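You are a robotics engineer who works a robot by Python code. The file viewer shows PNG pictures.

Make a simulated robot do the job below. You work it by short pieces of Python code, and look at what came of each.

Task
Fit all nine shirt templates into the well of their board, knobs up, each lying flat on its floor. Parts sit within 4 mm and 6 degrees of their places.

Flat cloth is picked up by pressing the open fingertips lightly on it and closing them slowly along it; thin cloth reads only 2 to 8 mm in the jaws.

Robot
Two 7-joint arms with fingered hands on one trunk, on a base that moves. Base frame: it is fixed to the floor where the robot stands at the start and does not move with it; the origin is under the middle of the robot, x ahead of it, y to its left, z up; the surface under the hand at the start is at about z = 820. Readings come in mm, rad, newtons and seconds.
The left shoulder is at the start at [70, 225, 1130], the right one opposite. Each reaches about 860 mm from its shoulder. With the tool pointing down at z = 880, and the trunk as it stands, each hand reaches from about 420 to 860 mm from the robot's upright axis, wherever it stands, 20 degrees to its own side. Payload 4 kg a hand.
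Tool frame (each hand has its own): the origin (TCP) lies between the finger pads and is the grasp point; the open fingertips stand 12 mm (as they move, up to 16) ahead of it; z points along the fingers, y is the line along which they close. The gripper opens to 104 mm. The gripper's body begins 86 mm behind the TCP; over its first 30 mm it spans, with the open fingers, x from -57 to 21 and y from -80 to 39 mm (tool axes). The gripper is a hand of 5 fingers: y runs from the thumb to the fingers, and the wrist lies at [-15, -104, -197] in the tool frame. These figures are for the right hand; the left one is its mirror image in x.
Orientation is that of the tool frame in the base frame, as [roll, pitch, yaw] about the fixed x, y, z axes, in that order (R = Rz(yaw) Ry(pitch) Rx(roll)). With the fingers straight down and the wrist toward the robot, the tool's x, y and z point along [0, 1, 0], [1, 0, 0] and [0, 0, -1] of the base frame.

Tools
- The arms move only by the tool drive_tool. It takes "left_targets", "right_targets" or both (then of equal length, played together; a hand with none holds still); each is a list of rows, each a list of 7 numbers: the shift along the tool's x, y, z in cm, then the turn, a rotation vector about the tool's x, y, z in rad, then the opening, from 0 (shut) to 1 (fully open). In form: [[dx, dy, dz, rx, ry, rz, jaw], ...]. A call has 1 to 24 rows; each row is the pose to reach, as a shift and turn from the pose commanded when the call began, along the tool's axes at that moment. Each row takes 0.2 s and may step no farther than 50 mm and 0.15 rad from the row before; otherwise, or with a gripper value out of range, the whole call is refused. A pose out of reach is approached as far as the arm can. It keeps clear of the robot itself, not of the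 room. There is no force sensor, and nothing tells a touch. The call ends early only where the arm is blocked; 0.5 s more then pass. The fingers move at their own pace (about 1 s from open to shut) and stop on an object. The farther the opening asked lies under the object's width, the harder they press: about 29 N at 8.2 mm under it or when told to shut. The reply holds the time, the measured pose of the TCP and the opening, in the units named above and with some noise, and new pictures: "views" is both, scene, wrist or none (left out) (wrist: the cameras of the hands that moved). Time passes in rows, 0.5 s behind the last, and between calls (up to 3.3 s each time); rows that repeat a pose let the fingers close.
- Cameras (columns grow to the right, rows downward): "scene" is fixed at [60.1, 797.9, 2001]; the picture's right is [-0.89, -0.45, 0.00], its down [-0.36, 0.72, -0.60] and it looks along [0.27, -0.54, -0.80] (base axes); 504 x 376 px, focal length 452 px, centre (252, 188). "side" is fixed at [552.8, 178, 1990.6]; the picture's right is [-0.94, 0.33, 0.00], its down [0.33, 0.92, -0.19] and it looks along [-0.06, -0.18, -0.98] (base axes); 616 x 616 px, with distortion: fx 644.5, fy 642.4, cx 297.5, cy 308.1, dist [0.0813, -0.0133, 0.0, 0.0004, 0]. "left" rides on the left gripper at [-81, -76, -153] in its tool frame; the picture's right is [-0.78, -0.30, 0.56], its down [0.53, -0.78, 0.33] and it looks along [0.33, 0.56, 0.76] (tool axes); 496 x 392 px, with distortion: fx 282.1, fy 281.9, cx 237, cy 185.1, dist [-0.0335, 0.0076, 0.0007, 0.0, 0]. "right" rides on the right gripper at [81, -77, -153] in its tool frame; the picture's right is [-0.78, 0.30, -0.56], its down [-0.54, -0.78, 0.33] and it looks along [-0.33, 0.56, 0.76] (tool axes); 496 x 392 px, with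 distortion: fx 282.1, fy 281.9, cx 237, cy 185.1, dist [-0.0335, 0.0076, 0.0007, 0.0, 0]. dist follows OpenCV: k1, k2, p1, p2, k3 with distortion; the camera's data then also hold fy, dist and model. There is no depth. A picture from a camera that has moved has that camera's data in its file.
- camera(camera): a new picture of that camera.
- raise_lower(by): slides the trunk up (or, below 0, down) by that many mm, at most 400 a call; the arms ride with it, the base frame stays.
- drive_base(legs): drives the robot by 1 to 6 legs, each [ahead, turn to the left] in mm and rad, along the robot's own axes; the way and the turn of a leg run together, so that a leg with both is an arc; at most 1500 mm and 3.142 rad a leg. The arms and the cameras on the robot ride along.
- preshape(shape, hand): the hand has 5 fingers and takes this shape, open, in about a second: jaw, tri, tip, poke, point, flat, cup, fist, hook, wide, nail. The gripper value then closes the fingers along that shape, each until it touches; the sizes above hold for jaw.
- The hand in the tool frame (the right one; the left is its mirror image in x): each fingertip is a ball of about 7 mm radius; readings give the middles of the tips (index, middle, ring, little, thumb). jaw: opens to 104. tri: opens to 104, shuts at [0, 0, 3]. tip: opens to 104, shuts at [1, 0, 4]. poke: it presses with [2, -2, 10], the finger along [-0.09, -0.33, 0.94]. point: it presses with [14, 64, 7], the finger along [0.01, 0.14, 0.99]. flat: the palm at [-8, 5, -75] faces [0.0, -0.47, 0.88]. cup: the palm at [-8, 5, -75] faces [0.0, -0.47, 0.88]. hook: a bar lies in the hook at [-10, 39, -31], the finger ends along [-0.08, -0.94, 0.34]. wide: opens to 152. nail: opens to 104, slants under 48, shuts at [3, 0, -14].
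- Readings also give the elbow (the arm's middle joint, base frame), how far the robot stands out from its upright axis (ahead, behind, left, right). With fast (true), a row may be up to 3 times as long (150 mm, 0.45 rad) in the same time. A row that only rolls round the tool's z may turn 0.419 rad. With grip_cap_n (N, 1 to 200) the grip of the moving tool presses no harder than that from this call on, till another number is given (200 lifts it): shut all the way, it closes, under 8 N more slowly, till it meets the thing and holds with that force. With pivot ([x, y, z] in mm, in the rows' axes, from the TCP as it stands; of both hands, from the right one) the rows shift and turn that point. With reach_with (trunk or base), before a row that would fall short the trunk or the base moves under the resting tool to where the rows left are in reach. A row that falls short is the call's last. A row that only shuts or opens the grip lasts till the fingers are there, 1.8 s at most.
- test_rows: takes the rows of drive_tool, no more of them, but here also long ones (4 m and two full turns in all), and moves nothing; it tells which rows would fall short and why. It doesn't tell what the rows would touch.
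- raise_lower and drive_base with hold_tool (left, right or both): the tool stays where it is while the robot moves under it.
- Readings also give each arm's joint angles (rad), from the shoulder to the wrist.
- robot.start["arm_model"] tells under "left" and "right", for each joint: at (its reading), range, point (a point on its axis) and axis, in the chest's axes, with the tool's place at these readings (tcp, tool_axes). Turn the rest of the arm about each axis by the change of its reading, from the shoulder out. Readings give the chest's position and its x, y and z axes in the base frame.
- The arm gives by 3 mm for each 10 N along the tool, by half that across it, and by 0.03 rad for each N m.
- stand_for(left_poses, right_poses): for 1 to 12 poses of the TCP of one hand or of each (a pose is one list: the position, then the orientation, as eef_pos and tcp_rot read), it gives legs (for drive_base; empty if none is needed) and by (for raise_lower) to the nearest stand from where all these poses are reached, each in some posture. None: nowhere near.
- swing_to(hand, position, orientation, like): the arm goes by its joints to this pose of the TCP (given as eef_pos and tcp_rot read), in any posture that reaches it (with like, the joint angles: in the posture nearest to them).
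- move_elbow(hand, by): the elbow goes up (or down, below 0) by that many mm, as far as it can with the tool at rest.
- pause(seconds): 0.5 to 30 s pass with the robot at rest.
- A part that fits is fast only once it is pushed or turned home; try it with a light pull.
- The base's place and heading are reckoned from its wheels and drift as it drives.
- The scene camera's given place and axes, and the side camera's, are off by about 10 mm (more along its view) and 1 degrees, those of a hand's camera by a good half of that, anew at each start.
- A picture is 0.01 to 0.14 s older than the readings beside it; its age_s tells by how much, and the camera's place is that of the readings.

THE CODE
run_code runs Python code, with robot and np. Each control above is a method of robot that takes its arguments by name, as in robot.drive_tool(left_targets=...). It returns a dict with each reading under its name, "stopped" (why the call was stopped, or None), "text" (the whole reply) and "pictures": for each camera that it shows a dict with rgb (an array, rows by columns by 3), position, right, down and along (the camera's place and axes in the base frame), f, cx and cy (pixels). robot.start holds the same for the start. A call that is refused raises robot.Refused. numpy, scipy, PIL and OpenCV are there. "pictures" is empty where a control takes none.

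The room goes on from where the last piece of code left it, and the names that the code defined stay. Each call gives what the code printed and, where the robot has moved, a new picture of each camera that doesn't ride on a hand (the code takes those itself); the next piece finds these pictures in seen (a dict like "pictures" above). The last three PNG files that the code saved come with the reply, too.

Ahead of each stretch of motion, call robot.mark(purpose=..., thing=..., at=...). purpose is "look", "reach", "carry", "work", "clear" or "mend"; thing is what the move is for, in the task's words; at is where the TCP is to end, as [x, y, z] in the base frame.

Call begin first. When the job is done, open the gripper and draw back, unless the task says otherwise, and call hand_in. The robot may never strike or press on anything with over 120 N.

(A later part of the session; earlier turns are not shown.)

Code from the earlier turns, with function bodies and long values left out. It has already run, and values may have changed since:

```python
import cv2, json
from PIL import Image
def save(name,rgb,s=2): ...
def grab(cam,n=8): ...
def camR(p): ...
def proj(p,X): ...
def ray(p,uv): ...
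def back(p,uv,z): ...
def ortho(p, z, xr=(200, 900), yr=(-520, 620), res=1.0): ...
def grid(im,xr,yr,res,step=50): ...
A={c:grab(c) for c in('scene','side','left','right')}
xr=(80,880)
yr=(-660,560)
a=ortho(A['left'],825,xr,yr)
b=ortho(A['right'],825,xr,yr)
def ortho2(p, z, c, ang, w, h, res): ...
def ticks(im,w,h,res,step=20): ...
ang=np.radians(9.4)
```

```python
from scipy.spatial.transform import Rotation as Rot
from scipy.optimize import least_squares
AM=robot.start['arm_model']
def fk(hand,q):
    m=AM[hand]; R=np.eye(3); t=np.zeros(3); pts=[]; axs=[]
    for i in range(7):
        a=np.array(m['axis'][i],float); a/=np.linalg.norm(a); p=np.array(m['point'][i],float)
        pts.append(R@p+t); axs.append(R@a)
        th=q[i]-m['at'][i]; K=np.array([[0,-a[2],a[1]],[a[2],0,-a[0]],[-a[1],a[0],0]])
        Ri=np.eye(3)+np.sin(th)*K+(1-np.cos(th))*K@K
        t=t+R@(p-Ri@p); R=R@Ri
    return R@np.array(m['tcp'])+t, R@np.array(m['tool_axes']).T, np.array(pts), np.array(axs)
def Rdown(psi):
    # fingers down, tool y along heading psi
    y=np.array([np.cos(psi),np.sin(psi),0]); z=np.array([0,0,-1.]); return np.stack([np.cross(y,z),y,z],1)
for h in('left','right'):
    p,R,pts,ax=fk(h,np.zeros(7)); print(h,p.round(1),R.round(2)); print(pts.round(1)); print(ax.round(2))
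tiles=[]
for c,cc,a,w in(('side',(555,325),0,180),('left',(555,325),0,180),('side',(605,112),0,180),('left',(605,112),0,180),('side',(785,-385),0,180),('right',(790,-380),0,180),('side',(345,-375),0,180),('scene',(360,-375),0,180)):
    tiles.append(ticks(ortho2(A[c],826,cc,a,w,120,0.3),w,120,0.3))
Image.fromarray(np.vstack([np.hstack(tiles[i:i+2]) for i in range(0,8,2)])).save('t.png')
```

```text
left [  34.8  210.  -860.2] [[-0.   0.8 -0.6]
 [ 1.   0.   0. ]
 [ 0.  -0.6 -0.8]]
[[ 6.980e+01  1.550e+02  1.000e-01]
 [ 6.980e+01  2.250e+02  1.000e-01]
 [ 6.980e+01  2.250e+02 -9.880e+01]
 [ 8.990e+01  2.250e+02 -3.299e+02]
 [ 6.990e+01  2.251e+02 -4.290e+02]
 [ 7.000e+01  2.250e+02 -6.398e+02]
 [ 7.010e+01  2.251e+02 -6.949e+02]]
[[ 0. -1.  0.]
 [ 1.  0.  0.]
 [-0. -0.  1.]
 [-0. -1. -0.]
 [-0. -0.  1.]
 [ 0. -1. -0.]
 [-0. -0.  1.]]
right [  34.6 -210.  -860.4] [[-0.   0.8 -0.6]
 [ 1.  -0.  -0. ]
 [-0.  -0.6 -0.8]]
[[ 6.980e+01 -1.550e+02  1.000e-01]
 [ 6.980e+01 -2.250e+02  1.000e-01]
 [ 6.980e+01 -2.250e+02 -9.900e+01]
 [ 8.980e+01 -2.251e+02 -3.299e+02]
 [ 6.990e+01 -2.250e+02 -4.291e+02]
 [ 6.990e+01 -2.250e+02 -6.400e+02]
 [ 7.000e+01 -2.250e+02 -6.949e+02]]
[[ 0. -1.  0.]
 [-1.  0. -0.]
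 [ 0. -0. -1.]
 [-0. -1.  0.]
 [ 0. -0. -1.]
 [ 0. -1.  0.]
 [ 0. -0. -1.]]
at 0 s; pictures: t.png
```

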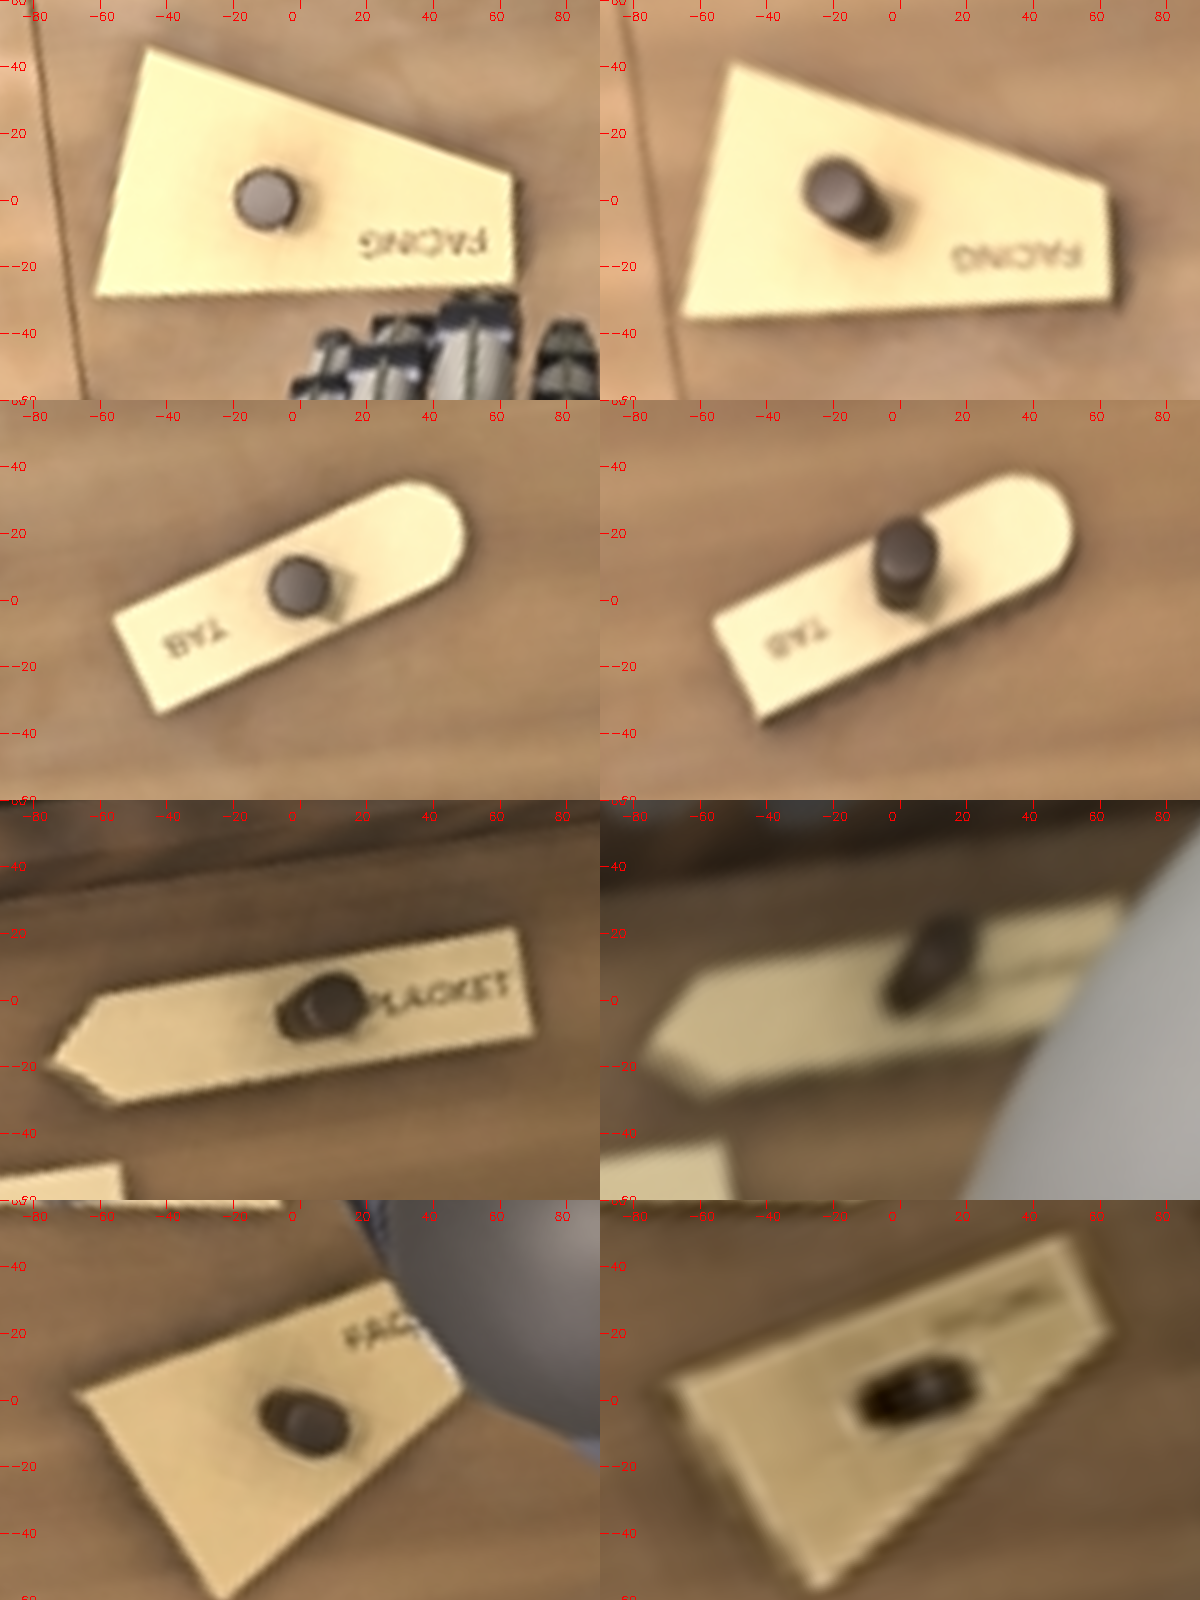

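```python
def Rx(a): c,s=np.cos(a),np.sin(a); return np.array([[1,0,0],[0,c,-s],[0,s,c]])
def Ry(a): c,s=np.cos(a),np.sin(a); return np.array([[c,0,s],[0,1,0],[-s,0,c]])
def Rz(a): c,s=np.cos(a),np.sin(a); return np.array([[c,-s,0],[s,c,0],[0,0,1]])
ARM={}
for h,s in(('left',1),('right',-1)):
    p,R,pts,ax=fk(h,np.zeros(7))
    ARM[h]=dict(s=s,S=np.array([69.8,225*s,0.1]),R0=R,w=R.T@(pts[5]-p),lim=np.array(AM[h]['range']))
PH=np.radians(np.arange(-180,180,3.))
q4s=np.linspace(0.13,2.7,500); d4=np.array([np.linalg.norm(np.array([20,0,-330])+Ry(-q)@np.array([-20,0,-310])) for q in q4s])
def ik_all(h,p,R,margin=0.0):
    # p,R in chest axes; returns joint sets and elbows over the swivel circle
    a=ARM[h]; s=a['s']; W=p+R@a['w']; v=W-a['S']; d=np.linalg.norm(v)
    if d>d4[0] or d<d4[-1]: return np.zeros((0,7)),np.zeros((0,3))
    q4=np.interp(-d,-d4,q4s); u=np.array([20,0,-330])+Ry(-q4)@np.array([-20,0,-310])
    n=v/d; u/=np.linalg.norm(u); k=np.cross(u,n); R1=Rot.from_rotvec(k/np.linalg.norm(k)*np.arctan2(np.linalg.norm(k),u@n))
    R3=Rot.from_rotvec(PH[:,None]*n)*R1
    e=R3.as_euler('YXZ'); M3=R3.as_matrix()
    Rw=np.transpose(M3@Ry(-q4),(0,2,1))@(R@a['R0'].T); f=Rot.from_matrix(Rw).as_euler('ZYZ')
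    E=a['S']+M3@np.array([20,0,-330.])
    wr=lambda x:(x+np.pi)%(2*np.pi)-np.pi
    out=[];Es=[]
    for ee in(e,np.stack([e[:,0]+np.pi,np.pi-e[:,1],e[:,2]+np.pi],1)):
        for ff in(f,np.stack([f[:,0]+np.pi,-f[:,1],f[:,2]+np.pi],1)):
            q=wr(np.stack([-ee[:,0],s*ee[:,1],s*ee[:,2],np.full(len(ee),q4),s*ff[:,0],-ff[:,1],s*ff[:,2]],1))
            ok=np.all((q>a['lim'][:,0]+margin)&(q<a['lim'][:,1]-margin),1); out.append(q[ok]); Es.append(E[ok])
    return np.vstack(out),np.vstack(Es)
q,E=ik_all('right',np.array(AM['right']['tcp']),Rdown(0)); print(len(q)); i=np.argmin(np.linalg.norm(q-AM['right']['at'],axis=1)); print(q[i].round(2),fk('right',q[i])[0])
BC=np.array([338,107.]); ev=np.array([np.cos(ang),np.sin(ang)]); eu=np.array([np.sin(ang),-np.cos(ang)])
b2w=lambda u,v: BC+u*eu+v*ev
JOB={'collar':((313,398),b2w(0,105),90),'stand':((572,-140),b2w(0,60),103),'yoke':((470,-497),b2w(0,-110),86.5),
 'pocket':((672,-286),b2w(0,-10),2.4),'cuff':((442,-303),b2w(121,12),-170.6),'placket':((783,-384),b2w(-125,-4),3),
 'tab':((609,112),b2w(-110,28),163),'F1':((555,334),b2w(128,-48),-170.6),'F2':((341,-372),b2w(-128,-48),-10)}
PS=np.arange(-180,181,10)
def okyaw(h,xy,bx,by,cz,z=845):
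    o=[]
    for ps in PS:
        R=Rdown(np.radians(ps)); p=np.array([xy[0]-bx,xy[1]-by,z-cz])
        q,E=ik_all(h,p,R,0.03); W=p+R@ARM[h]['w']
        good=(E[:,1]*ARM[h]['s']>120)|(E[:,0]>230) if len(E) else []
        o.append('#' if np.any(good) and not(W[0]<190 and abs(W[1])<230) else '.')
    return ''.join(o[:18])+'|'+o[18]+'|'+''.join(o[19:])
for bx,cz in((0,1130),(0,1300),(-120,1130),(-120,1280)):
    print('base',bx,'chest',cz)
    for n,(a,b,r) in JOB.items():
        print(f'{n:8s}{r:7.0f} L',okyaw('left',a,bx,0,cz),okyaw('left',b,bx,0,cz),' R',okyaw('right',a,bx,0,cz),okyaw('right',b,bx,0,cz))
```

```text
88
[ 1.51  0.68 -0.9   1.79 -2.07  1.83 -2.28] [ 568.10557064 -187.46062965  -19.32074977]
base 0 chest 1130
collar       90 L ##################|#|........########## ##################|#|##################  R ..................|.|.................. ##..........######|#|##################
stand       103 L ......############|#|####.............. ##################|#|##################  R ##################|#|################## ######.....#######|#|##################
yoke         86 L ..................|.|.................. #######...........|.|.......###########  R ##################|#|################## ########..........|.|.....#############
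pocket        2 L ..................|.|.................. ############......|.|...###############  R .......###########|#|########.......... #########..#######|#|##################
cuff       -171 L .........#####....|.|.................. ##################|#|##################  R ##################|#|################## ##################|#|##################
placket       3 L ..................|.|.................. ############......|.|.......###########  R ..............####|#|.................. ..................|.|.###############..
tab         163 L ....##############|#|#############..... ##############....|.|.....#############  R ..............####|#|##########........ ..................|#|################..
F1         -171 L ##################|#|################## ##################|#|##################  R ..................|.|.................. ##################|.|......############
F2          -10 L ..................|.|.................. ##########........|.|..........########  R ###########.......|#|################## ..................|.|...##############.
base 0 chest 1300
collar       90 L ##################|#|################## ##################|#|##################  R ..................|.|.................. ............######|#|################..
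stand       103 L .........#########|#|##................ ##################|#|##################  R .....#############|#|#############..... ##.........#######|#|##################
yoke         86 L ..................|.|.................. #############.....|.|.......###########  R ##################|#|############...### ##########........|.|.....#############
pocket        2 L ..................|.|.................. ##################|#|##################  R ..........########|#|######............ ##################|#|##################
cuff       -171 L ..................|.|.................. ##################|#|##################  R ##################|#|################## ##################|#|##################
placket       3 L ..................|.|.................. ##################|#|##################  R ..................|.|.................. ..................|#|###############...
tab         163 L ........##########|#|##########........ ##################|#|##################  R ................##|#|########.......... .................#|#|###############...
F1         -171 L ......############|#|################.. ##################|#|##################  R ..................|.|.................. ##################|#|##################
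F2          -10 L ..................|.|.................. ##################|#|....##############  R ##################|#|################## ..................|.|...#############..
base -120 chest 1130
collar       90 L ##################|#|################## ##################|#|##################  R ..................|.|.................. .............#####|#|#############.....
stand       103 L .............#####|#|.................. ##################|#|##################  R ..........########|#|########.......... ............######|#|###############...
yoke         86 L ..................|.|.................. #############.....|.|.#################  R ....##############|#|#######........... ##################|#|##################
pocket        2 L ..................|.|.................. ##################|#|##################  R ..............####|#|#................. ####......########|#|##################
cuff       -171 L ..................|.|.................. ##################|#|##################  R ##################|#|################## ##################|#|##################
placket       3 L ..................|.|.................. ##################|#|##################  R ..................|.|.................. ..................|#|##############....
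tab         163 L ............######|#|######............ ##################|#|##################  R ..................|.|.................. .................#|#|#############.....
F1         -171 L ...........#######|#|###########....... ##################|#|##################  R ..................|.|.................. ##################|#|##################
F2          -10 L ..................|.|.................. #################.|.|...###############  R ##################|#|################## ..................|#|###############...
base -120 chest 1280
collar       90 L ##################|#|################## ...###############|#|##############....  R ..................|.|.................. ...............###|#|##########........
stand       103 L ..................|.|.................. ##################|#|##################  R ............######|#|######............ .............#####|#|#############.....
yoke         86 L ..................|.|.................. ##################|#|##################  R ......############|#|#####............. ##################|#|##################
pocket        2 L ..................|.|.................. ##################|#|##################  R ..................|.|.................. ...........#######|#|#################.
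cuff       -171 L ..................|.|.................. ##################|#|##################  R .#################|#|#############..... ##################|#|##################
placket       3 L ..................|.|.................. ##################|#|##################  R ..................|.|.................. ..................|#|############......
tab         163 L ..............####|#|####.............. ##################|#|##################  R ..................|.|.................. ..................|#|###########.......
F1         -171 L .............#####|#|#########......... ##################|#|##################  R ..................|.|.................. ##################|#|##################
F2          -10 L ..................|.|.................. ##################|#|##################  R ##################|#|################## ..................|#|##############....
at 0 s; pictures: none, as the robot has not moved
```

```python
tiles=[]
for c,cc,a in(('side',(315,396),-81),('scene',(325,398),-81),('side',(572,-143),-93),('right',(580,-140),-93),('side',(470,-500),-77),('scene',(483,-497),-77)):
    h=130 if cc[1]<-400 else 90
    tiles.append(ticks(ortho2(A[c],826,cc,np.radians(a),380,h,0.333),380,h,0.333))
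Image.fromarray(np.vstack(tiles[:4])).save('t.png')
Image.fromarray(np.vstack(tiles[4:])).save('t2.png')
tiles=[]
for c,cc,a in(('side',(672,-283),7),('right',(680,-280),7),('side',(437,-303),180),('scene',(455,-302),180)):
    tiles.append(ticks(ortho2(A[c],826,cc,np.radians(a),180,170,0.333),180,170,0.333))
Image.fromarray(np.vstack([np.hstack(tiles[:2]),np.hstack(tiles[2:])])).save('t3.png')
```

```text
at 0 s; pictures: t.png, t2.png, t3.png
```

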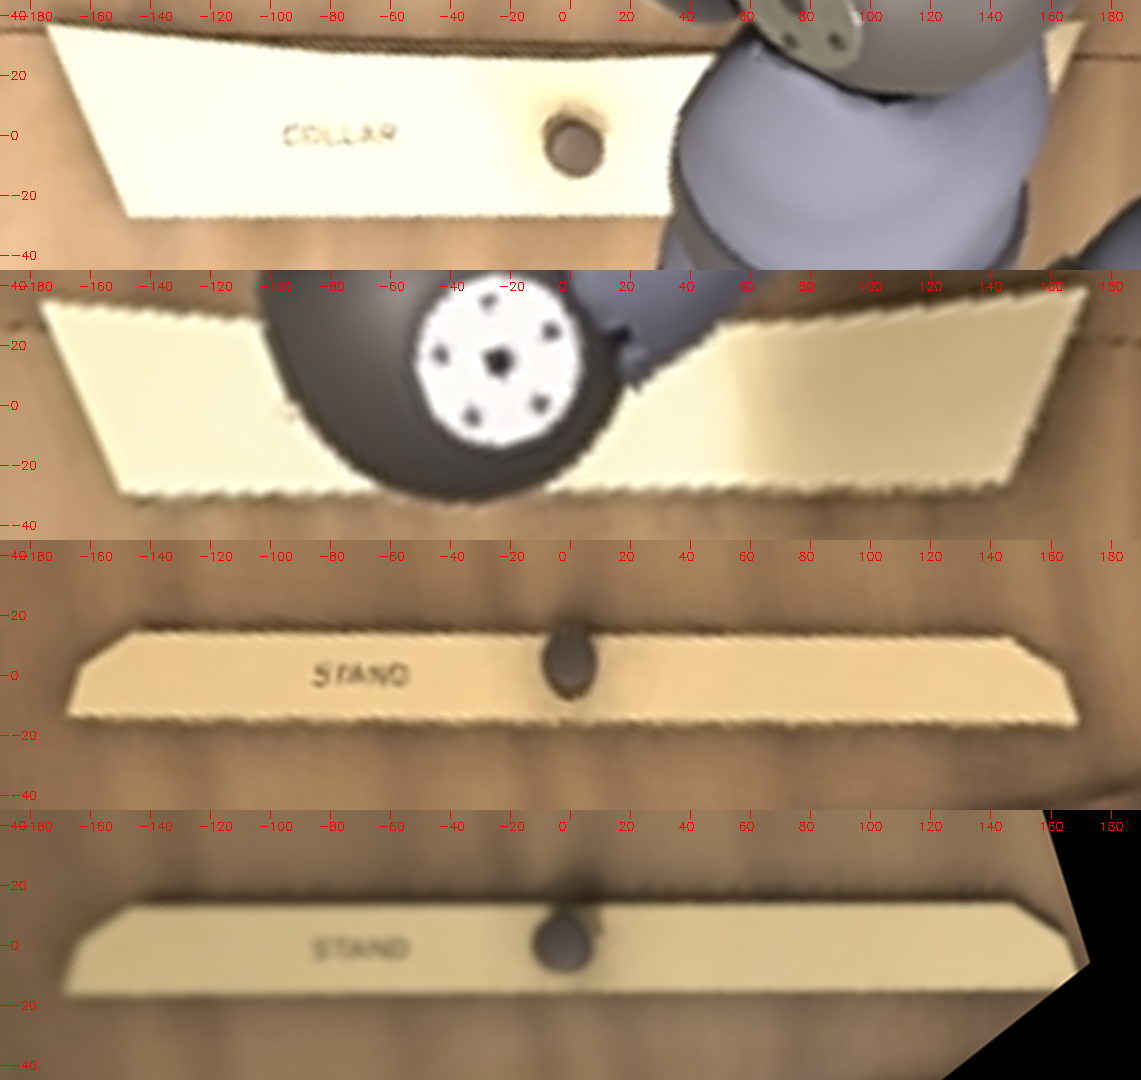

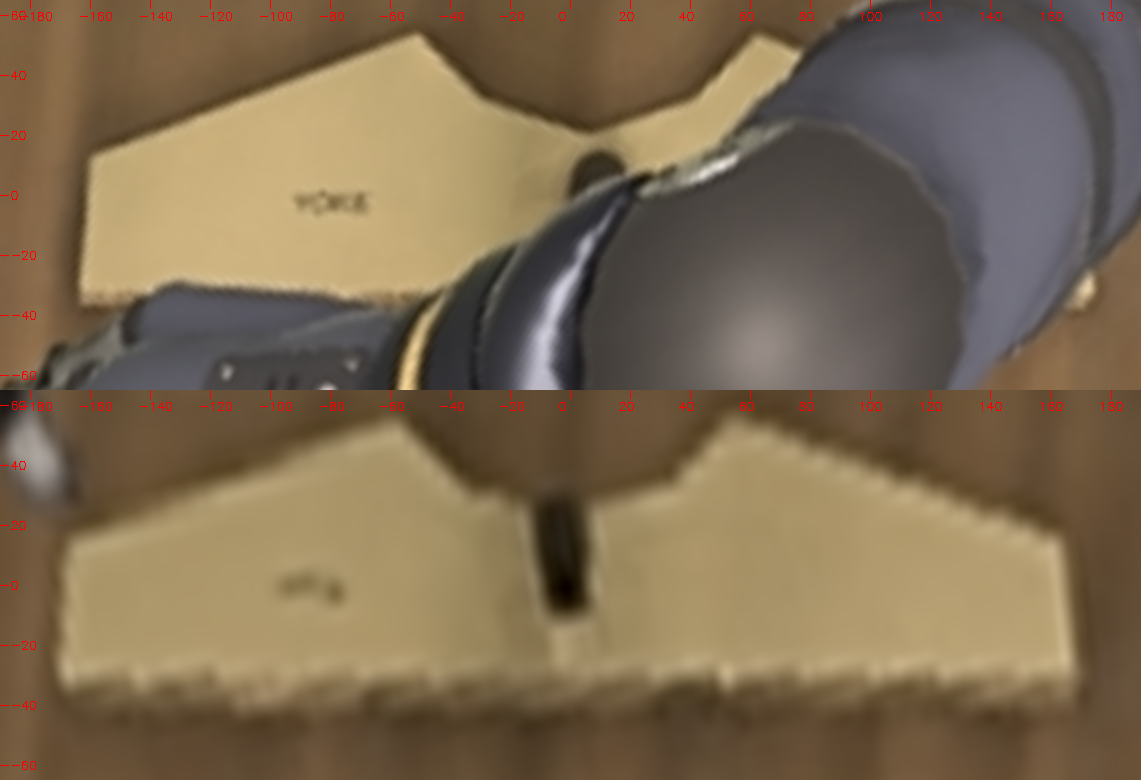

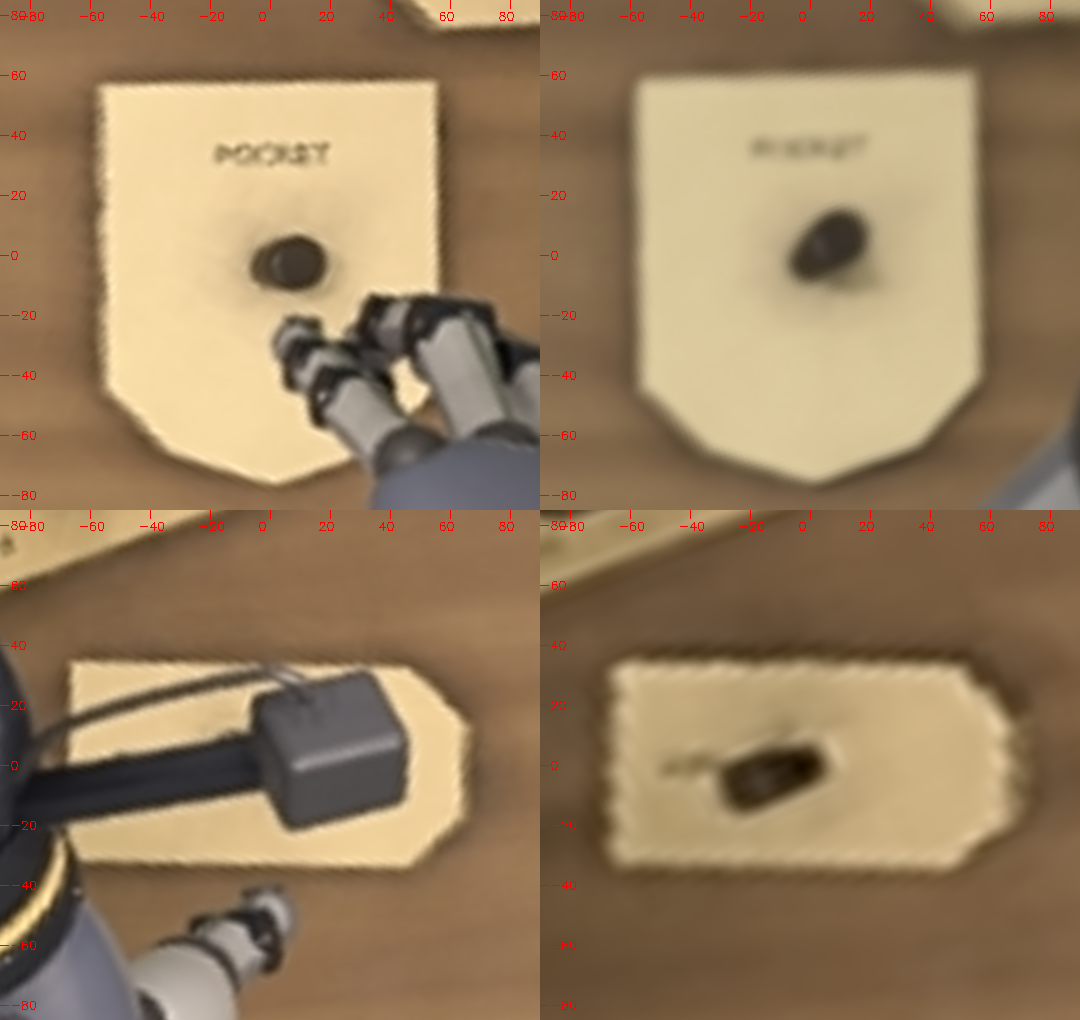

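```python
PS=np.arange(-130,131,10)
def marg(h,xy,cz,ps,z=845,bx=0,by=0,br=None,ret=False):
    R=Rdown(np.radians(ps)); p=np.array([xy[0]-bx,xy[1]-by,z-cz])
    q,E=ik_all(h,p,R,0.0); a=ARM[h]; W=p+R@a['w']
    if br is None: br=-1 if h=='left' else 1
    if not len(q): return -1
    ok=(q[:,5]*br>0)&(q[:,2]<0.6)&(q[:,2]>-1.9)&((E[:,1]*a['s']>200)|(E[:,0]>230))&(E[:,2]+cz>930)
    if not ok.any() or (W[0]<180 and abs(W[1])<230): return -1
    m=np.minimum(q-a['lim'][:,0],a['lim'][:,1]-q).min(1); m[~ok]=-1
    if ret: i=m.argmax(); return m[i],q[i].round(2),(E[i]+[0,0,cz]).round()
    return m.max()
def line(h,xy,cz,**k):
    o=''
    for ps in PS:
        m=marg(h,xy,cz,ps,**k); c='.' if m<0 else str(min(9,int(m*10)))
        o+= '|'+c+'|' if ps==0 else c
    return o
HAND={'collar':'left','tab':'left','F1':'left','stand':'right','yoke':'right','pocket':'right','cuff':'right','F2':'right','placket':'right'}
for n,h in HAND.items():
    a,b,r=JOB[n]; print(n,h,r)
    for cz in(1130,1200,1260,1320): print('   ',cz,line(h,a,cz),'  ',line(h,b,cz))
```

```text
collar left 90
    1130 6665554432210|0|.......0010..    7776554332221|1|22221100..011
    1200 6766655443322|1|1000000111000    7887655443332|2|33221110..011
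    1260 7787766654433|2|221112222110.    8998776554444|4|443321110..01
    1320 7888887666554|4|4333333433210    8999987766655|5|5554322110.01
tab left 163
    1130 4567899999888|8|7664432211000    4443221100...|.|.........0001
    1200 2567899999999|8|876543322211.    5544332211000|.|.00000...0011
    1260 ..46889999999|9|87665443331..    6665544322211|1|11112210.0112
    1320 ...3678899998|8|877655432....    8777665544333|3|333344320.012
F1 left -170.6
    1130 3456678998776|6|6566543221110    5433211100011|1|1110..0111223
    1200 3456789999887|7|6667654332221    5544322211122|0|0......000122
    1260 4556789999998|8|8787765443321    7655443333333|4|310.....00112
    1320 ..35789999999|9|9998776554332    7776655544445|5|4320....01122
stand right 103
    1130 0001122334555|5|5652025798765    0000000001122|3|4445555202555
    1200 1112223345443|3|4562356899875    0...000001122|3|3223345234555
    1260 2222233444332|2|2352467999875    .....00011122|2|1111234345554
    1320 .233344443221|1|124356898764.    ......0011110|0|..00124355554
yoke right 86.5
    1130 1122345555556|4|4678987654321    1000.........|.|.....01112013
    1200 2334454433346|4|4579998765432    11000........|.|.....01221244
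    1260 3445543322235|5|4689999865433    1100.........|.|......0133456
    1320 4556543211124|5|5899998653...    1100.........|.|.......023566
pocket right 2.4
    1130 ..22344566667|7|40256875.....    1000000000112|2|3333333420256
    1200 ...3455666556|7|4245775......    10000000.0001|1|2211224413456
    1260 ....566655455|6|424675.......    00000000..001|0|10.0012435565
    1320 .....36654444|6|43564........    000000000010.|1|210..02245665
cuff right -170.6
    1130 0000111222111|2|2233456678765    2111100111112|1|1111122113556
    1200 1111122332111|2|3323566788876    2211000000012|1|1111233135667
    1260 2222223321000|1|2345678899877    2210000000133|2|1..0133456778
    1320 3333333321...|0|2346789999987    2211100012333|2|1...023567888
F2 right -10
    1130 2221100......|0|0122334555654    .............|.|..01122231122
    1200 1111111100.01|1|1233445566776    .............|.|..11122331222
    1260 22222321....1|2|3344556777887    .............|.|..00012322322
    1320 333333210...0|2|4556677889987    .............|.|.....01212322
placket right 3
    1130 .........2430|1|.............    .............|.|0011223320222
    1200 .............|.|.............    .............|0|0111223322222
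    1260 .............|.|.............    .............|0|0001123312222
    1320 .............|.|.............    .............|.|....012313221
at 0 s; pictures: none, as the robot has not moved
```

```python
S,C=A['side'],A['scene']
def tri(obs):
    M=np.zeros((3,3));b=np.zeros(3)
    for p,uv in obs:
        r=ray(p,np.array(uv,float)); r/=np.linalg.norm(r); Pm=np.eye(3)-np.outer(r,r); M+=Pm; b+=Pm@np.array(p['position'])
    return np.linalg.solve(M,b)
print('wall foot (side)',back(S,np.array([[752,247],[900,170]])/2,0).round())
print('skirting top z100',back(S,np.array([[735,226],[900,145]])/2,100).round())
print('table right edge',back(S,np.array([[50,238],[505,35]])/2,820).round())
print('ledge foot',back(S,np.array([[50,240],[505,1220]])/2,820).round())
print('ledge top corner',tri([(S,(18/2,211/2)),(C,(668/3,132/3))]).round())
for z in(850,860,870,880): print(z,back(S,np.array([[18,211],[2,218]])/2,z).round(),back(C,np.array([[668,132],[655,135]])/3,z).round())
print('torso low corner at y=160',[ (z,back(C,np.array([1165,735])/3,z).round()) for z in(800,850,900,950)])
print('wall corner',[ (z,back(C,np.array([650,100])/3,z).round()) for z in(860,900,950)])
for n in('stand','yoke','cuff','F2','placket','pocket'):
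    a,b,r=JOB[n]; print(n,r)
    for cz in(1130,1280): print('   ',cz,line('right',a,cz,br=-1),'  ',line('right',b,cz,br=-1))
```

```text
wall foot (side) [[ -32. -694.    0.]
 [-311. -738.    0.]]
skirting top z100 [[  10. -692.  100.]
 [-283. -732.  100.]]
table right edge [[ 846. -566.  820.]
 [ 362. -629.  820.]]
ledge foot [[ 847. -564.  820.]
 [ 719.  421.  820.]]
ledge top corner [ 852. -542.  899.]
850 [[ 859. -582.  850.]
 [ 875. -580.  850.]] [[ 893. -593.  850.]
 [ 906. -579.  850.]]
860 [[ 856. -575.  860.]
 [ 872. -573.  860.]] [[ 886. -581.  860.]
 [ 899. -567.  860.]]
870 [[ 854. -569.  870.]
 [ 869. -567.  870.]] [[ 879. -569.  870.]
 [ 892. -555.  870.]]
880 [[ 851. -562.  880.]
 [ 866. -560.  880.]] [[ 872. -557.  880.]
 [ 884. -543.  880.]]
torso low corner at y=160 [(800, array([ -4.,   1., 800.])), (850, array([ -1.,  34., 850.])), (900, array([  1.,  67., 900.])), (950, array([  4., 100., 950.]))]
wall corner [(860, array([ 945., -635.,  860.])), (900, array([ 914., -585.,  900.])), (950, array([ 875., -522.,  950.]))]
stand 103
    1130 .001122334566|6|6677889987665    000...0001122|3|4455555666655
    1280 1122334455678|8|8999999998765    .....00011223|3|4556666666554
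yoke 86.5
    1130 1122345555556|6|7889877654321    1000.........|.|.....01112234
    1280 3445667877788|9|9999987765432    1100.........|.|.....33444556
cuff -170.6
    1130 ..00111222111|2|2234456677665    21110..011112|1|1111122334556
    1280 .001233454444|4|5556778998877    2110..0000234|4|4444445566788
F2 -10
    1130 ..00100......|0|0122334555654    .............|.|..01122233322
    1280 .001233222223|3|3445566778887    .............|.|..22233333322
placket 3
    1130 .........2444|2|.............    .............|.|0011223333322
    1280 .............|.|.............    .............|0|1122233333222
pocket 2.4
    1130 ..22344567889|9|99999875.....    100000..00112|2|3333333445566
    1280 ....366788999|9|999864.......    0000...0.0011|3|4455556676665
at 0 s; pictures: none, as the robot has not moved
```

```python
from scipy.interpolate import PchipInterpolator
def rpy2R(r): return Rot.from_euler('xyz',r).as_matrix()
def meas(r,h): return np.array(r[h+'_eef_pos'],float),rpy2R(r[h+'_tcp_rot'])
def psi_of(R): return np.degrees(np.arctan2(R[1,1],R[0,1]))
CMD={h:dict(p=np.array(AM[h]['tcp'])+np.array(robot.start['chest position']),R=Rdown(0),psi=0.,jaw=1.) for h in('left','right')}
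LAST=[robot.start]
def show(r,hs=('left','right')):
    LAST[0]=r
    print('t',r['time_s'],'stopped',r['stopped'],'chest',r['chest position'],'base',r['robot x, y, heading'])
    for h in hs:
        p,R=meas(r,h)
        print(h,p,'psi %.2f'%psi_of(R),'z-axis',R[:,2].round(4),'w',r[h+'_gripper_width'],'| cmd',CMD[h]['p'].round(1),round(CMD[h]['psi'],2))
        print('   q',r[h+'_joint angles'],'elbow',r[h+'_elbow'])
robot.mark(purpose='reach',thing='collar template',at=[313,398,900])
r=robot.preshape(shape='tri',hand='left'); print(r['left_fingertips'])
r=robot.raise_lower(by=150,hold_tool='both'); show(r); print(r['text'])
```

```text
[[-8.3, 57.8, 2.5], [9.0, 59.0, 3.9], [24.8, -6.8, -52.2], [37.3, -7.8, -55.9], [0.1, -59.5, 2.1]]
t 3.7 stopped None chest [0.3, -0.2, 1280.3] base [2.2, 0.7, 0.005]
left [ 463.6  236.4 1114.8] psi 0.01 z-axis [ 0.0026  0.     -1.    ] w 102.0 | cmd [ 463.1  237.  1115.6] 0.0
   q [0.953, 1.037, -0.728, 2.321, 0.956, -1.669, 0.995] elbow [224.5, 501.0, 1184.8]
right [ 569.  -187.3 1109.1] psi 0.01 z-axis [ 6.e-04 -1.e-03 -1.e+00] w 103.8 | cmd [ 568.  -187.  1110.5] 0.0
   q [1.211, 0.789, -1.026, 1.937, -2.264, 1.566, -2.185] elbow [299.7, -445.9, 1204.1]
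time_s: 3.7
left_eef_pos: [463.6, 236.4, 1114.8]
left_tcp_rot: [3.139, 0.0, 1.571]
left_gripper_width: 102.0
left_shape: tri
left_fingertips: [[-8.3, 57.8, 2.5], [9.0, 59.0, 3.9], [25.4, -7.8, -54.6], [36.9, -8.7, -60.9], [0.5, -59.9, 2.7]]
left_joint angles: [0.953, 1.037, -0.728, 2.321, 0.956, -1.669, 0.995]
left_elbow: [224.5, 501.0, 1184.8]
right_eef_pos: [569.0, -187.3, 1109.1]
right_tcp_rot: [3.141, 0.001, 1.571]
right_gripper_width: 103.8
right_shape: jaw
right_fingertips: [[5.6, 58.1, 3.6], [-10.7, 58.8, 3.9], [-27.6, 59.1, 0.1], [-42.0, 56.5, -18.6], [-0.2, -58.5, 2.3]]
right_joint angles: [1.211, 0.789, -1.026, 1.937, -2.264, 1.566, -2.185]
right_elbow: [299.7, -445.9, 1204.1]
trunk travel left (down, up): [-775.0, 165.0]
robot x, y, heading: [2.2, 0.7, 0.005]
stands out: [645.0, 270.0, 579.0, 524.0]
chest position: [0.3, -0.2, 1280.3]
chest axes: [[1.0, 0.0, 0.0], [0.0, 1.0, 0.0], [0.0, 0.0, 1.0]]
at 4 s; pictures: scene, side
```

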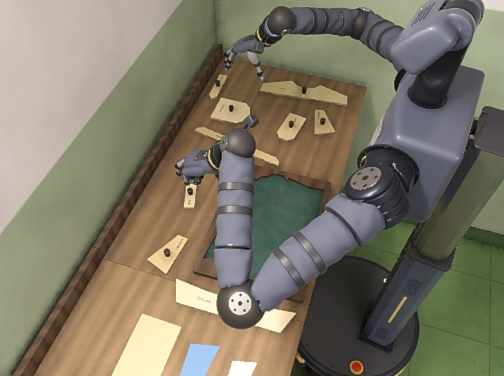

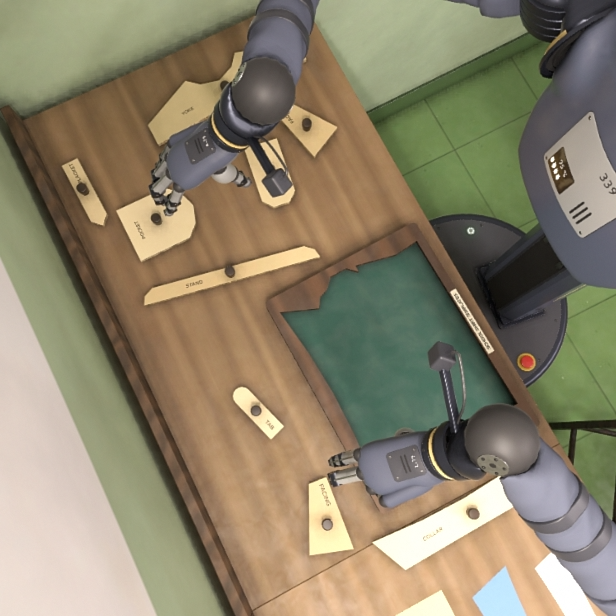

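```python
def plan(h,wps,vmax=42.,wmax=0.135,nmin=2,ease=1.0):
    c=CMD[h]; W=[list(c['p'])+[c['psi'],c['jaw']]]+[list(w) for w in wps]; W=np.array(W,float)
    d=np.maximum(np.linalg.norm(np.diff(W[:,:3],axis=0),axis=1)/vmax,np.abs(np.radians(np.diff(W[:,3])))/wmax)
    t=np.r_[0,np.cumsum(np.maximum(d,1e-3)**0.75)]
    f=PchipInterpolator(t,W); T=np.linspace(0,t[-1],600); D=f(T)
    ds=np.maximum(np.linalg.norm(np.diff(D[:,:3],axis=0),axis=1)/vmax,np.abs(np.radians(np.diff(D[:,3])))/wmax)+1e-7
    s=np.r_[0,np.cumsum(ds)]; N=max(nmin,int(np.ceil(s[-1]+1.6*ease)))
    k=np.arange(N)+0.5; v=np.minimum(1,np.minimum(k/(1.5*ease),(N-k)/(2.2*ease))); u=np.cumsum(v)/v.sum()*s[-1]
    return f(np.interp(u,s,T))
def rows_of(h,poses,c=None):
    c=c or CMD[h]; out=[]
    for w in poses:
        R=Rdown(np.radians(w[3]))
        out.append([float(x) for x in list(c['R'].T@(np.array(w[:3])-c['p'])/10)+list(Rot.from_matrix(c['R'].T@R).as_rotvec())+[np.clip(w[4],0,1)]])
    return out
def setcmd(h,w): CMD[h]=dict(p=np.array(w[:3],float),R=Rdown(np.radians(w[3])),psi=float(w[3]),jaw=float(w[4]))
def test(h,wps):
    r=robot.test_rows(**{h+'_targets':rows_of(h,wps)}); print(r['text'])
def run(h,poses,**k):
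    assert len(poses)<=24,len(poses)
    r=robot.drive_tool(**{h+'_targets':rows_of(h,poses)},**k); setcmd(h,poses[-1]); show(r,(h,))
    if r['stopped'] or np.linalg.norm(meas(r,h)[0]-CMD[h]['p'])>4: print('!!',r['text'])
    return r
def go(h,wps,**k):
    pk={a:k.pop(a) for a in('vmax','wmax','nmin','ease') if a in k}
    return run(h,plan(h,wps,**pk),**k)
IMG={'scene0':A['scene'],'side0':A['side'],'left0':A['left'],'right0':A['right']}
for k,p in IMG.items(): p['cam']=k[:-1]
IMG['left0']['tool']=meas(robot.start,'left'); IMG['right0']['tool']=meas(robot.start,'right')
def snap(name,cam,n=6):
    p=grab(cam,n); p['cam']=cam
    if cam in('left','right'): p['tool']=meas(LAST[0],cam)
    IMG[name]=p; return p
def u8(p): return p['rgb'].clip(0,255).astype(np.uint8)
test('left',[[350,370,1000,-60,.6],[313,398,890,-90,.45],[313,398,840,-90,.45],[313,398,900,-90,.45],[442,124,900,0,.45],[442,124,845,0,.45]])
robot.mark(purpose='reach',thing='collar template',at=[350,375,1000])
r=go('left',[[350,375,1000,-60,.65]])
snap('left1','left'); snap('side1','side'); snap('scene1','scene')
save('a.png',u8(IMG['left1'])); save('b.png',u8(IMG['side1']))
```

```text
every row is in reach
left fingertips at the last pose, as now bent (base frame): [[500.0, 115.0, 842.0], [501.0, 133.0, 841.0], [434.0, 149.0, 900.0], [434.0, 161.0, 906.0], [382.0, 124.0, 843.0]]
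t 6.1 stopped None chest [0.5, -0.2, 1280.3] base [2.2, 0.7, 0.005]
left [ 350.3  373.  1000.3] psi -60.15 z-axis [ 0.0022 -0.0018 -1.    ] w 69.2 | cmd [ 350.  375. 1000.] -60.0
   q [0.604, 1.808, -1.038, 2.096, 2.185, -0.689, -1.117] elbow [43.0, 549.1, 1335.2]
at 6 s; pictures: scene, side, a.png, b.png
```

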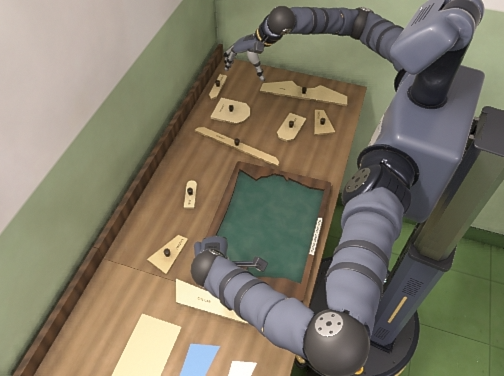

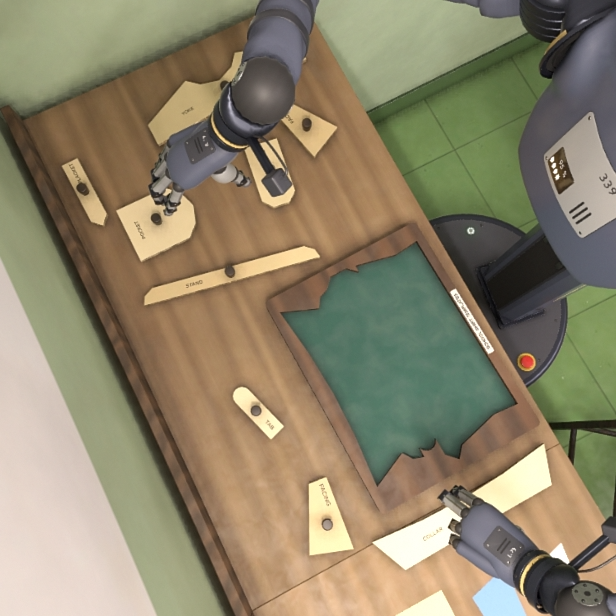

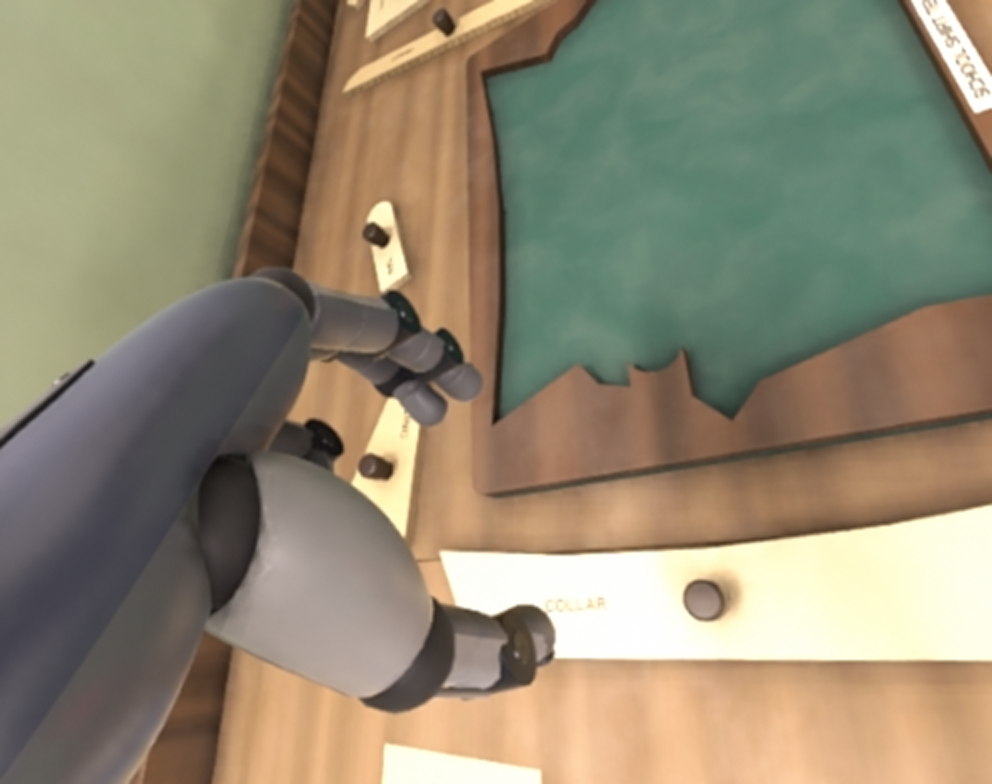

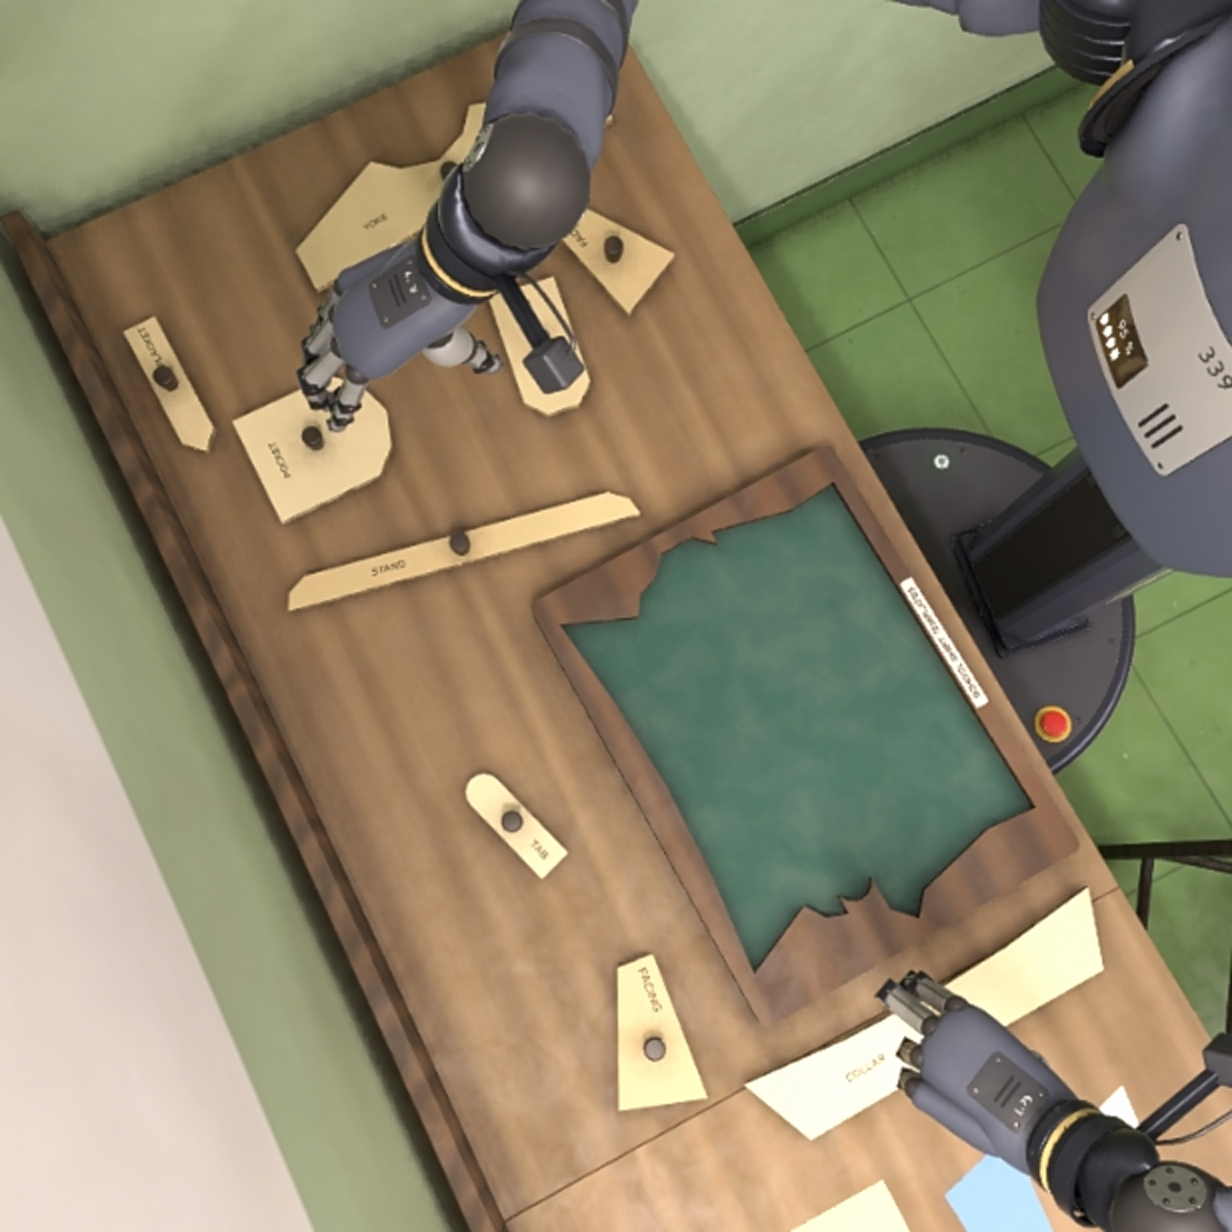

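```python
for c in('side1','left1'):
    im=ortho2(IMG[c],830,(338,107),ang,480,380,0.4)
    im=(255*(im/255.)**0.7).astype(np.uint8)
    Image.fromarray(ticks(im,480,380,0.4)).save(f'b_{c}.png')
```

```text
at 6 s; pictures: b_side1.png, b_left1.png
```

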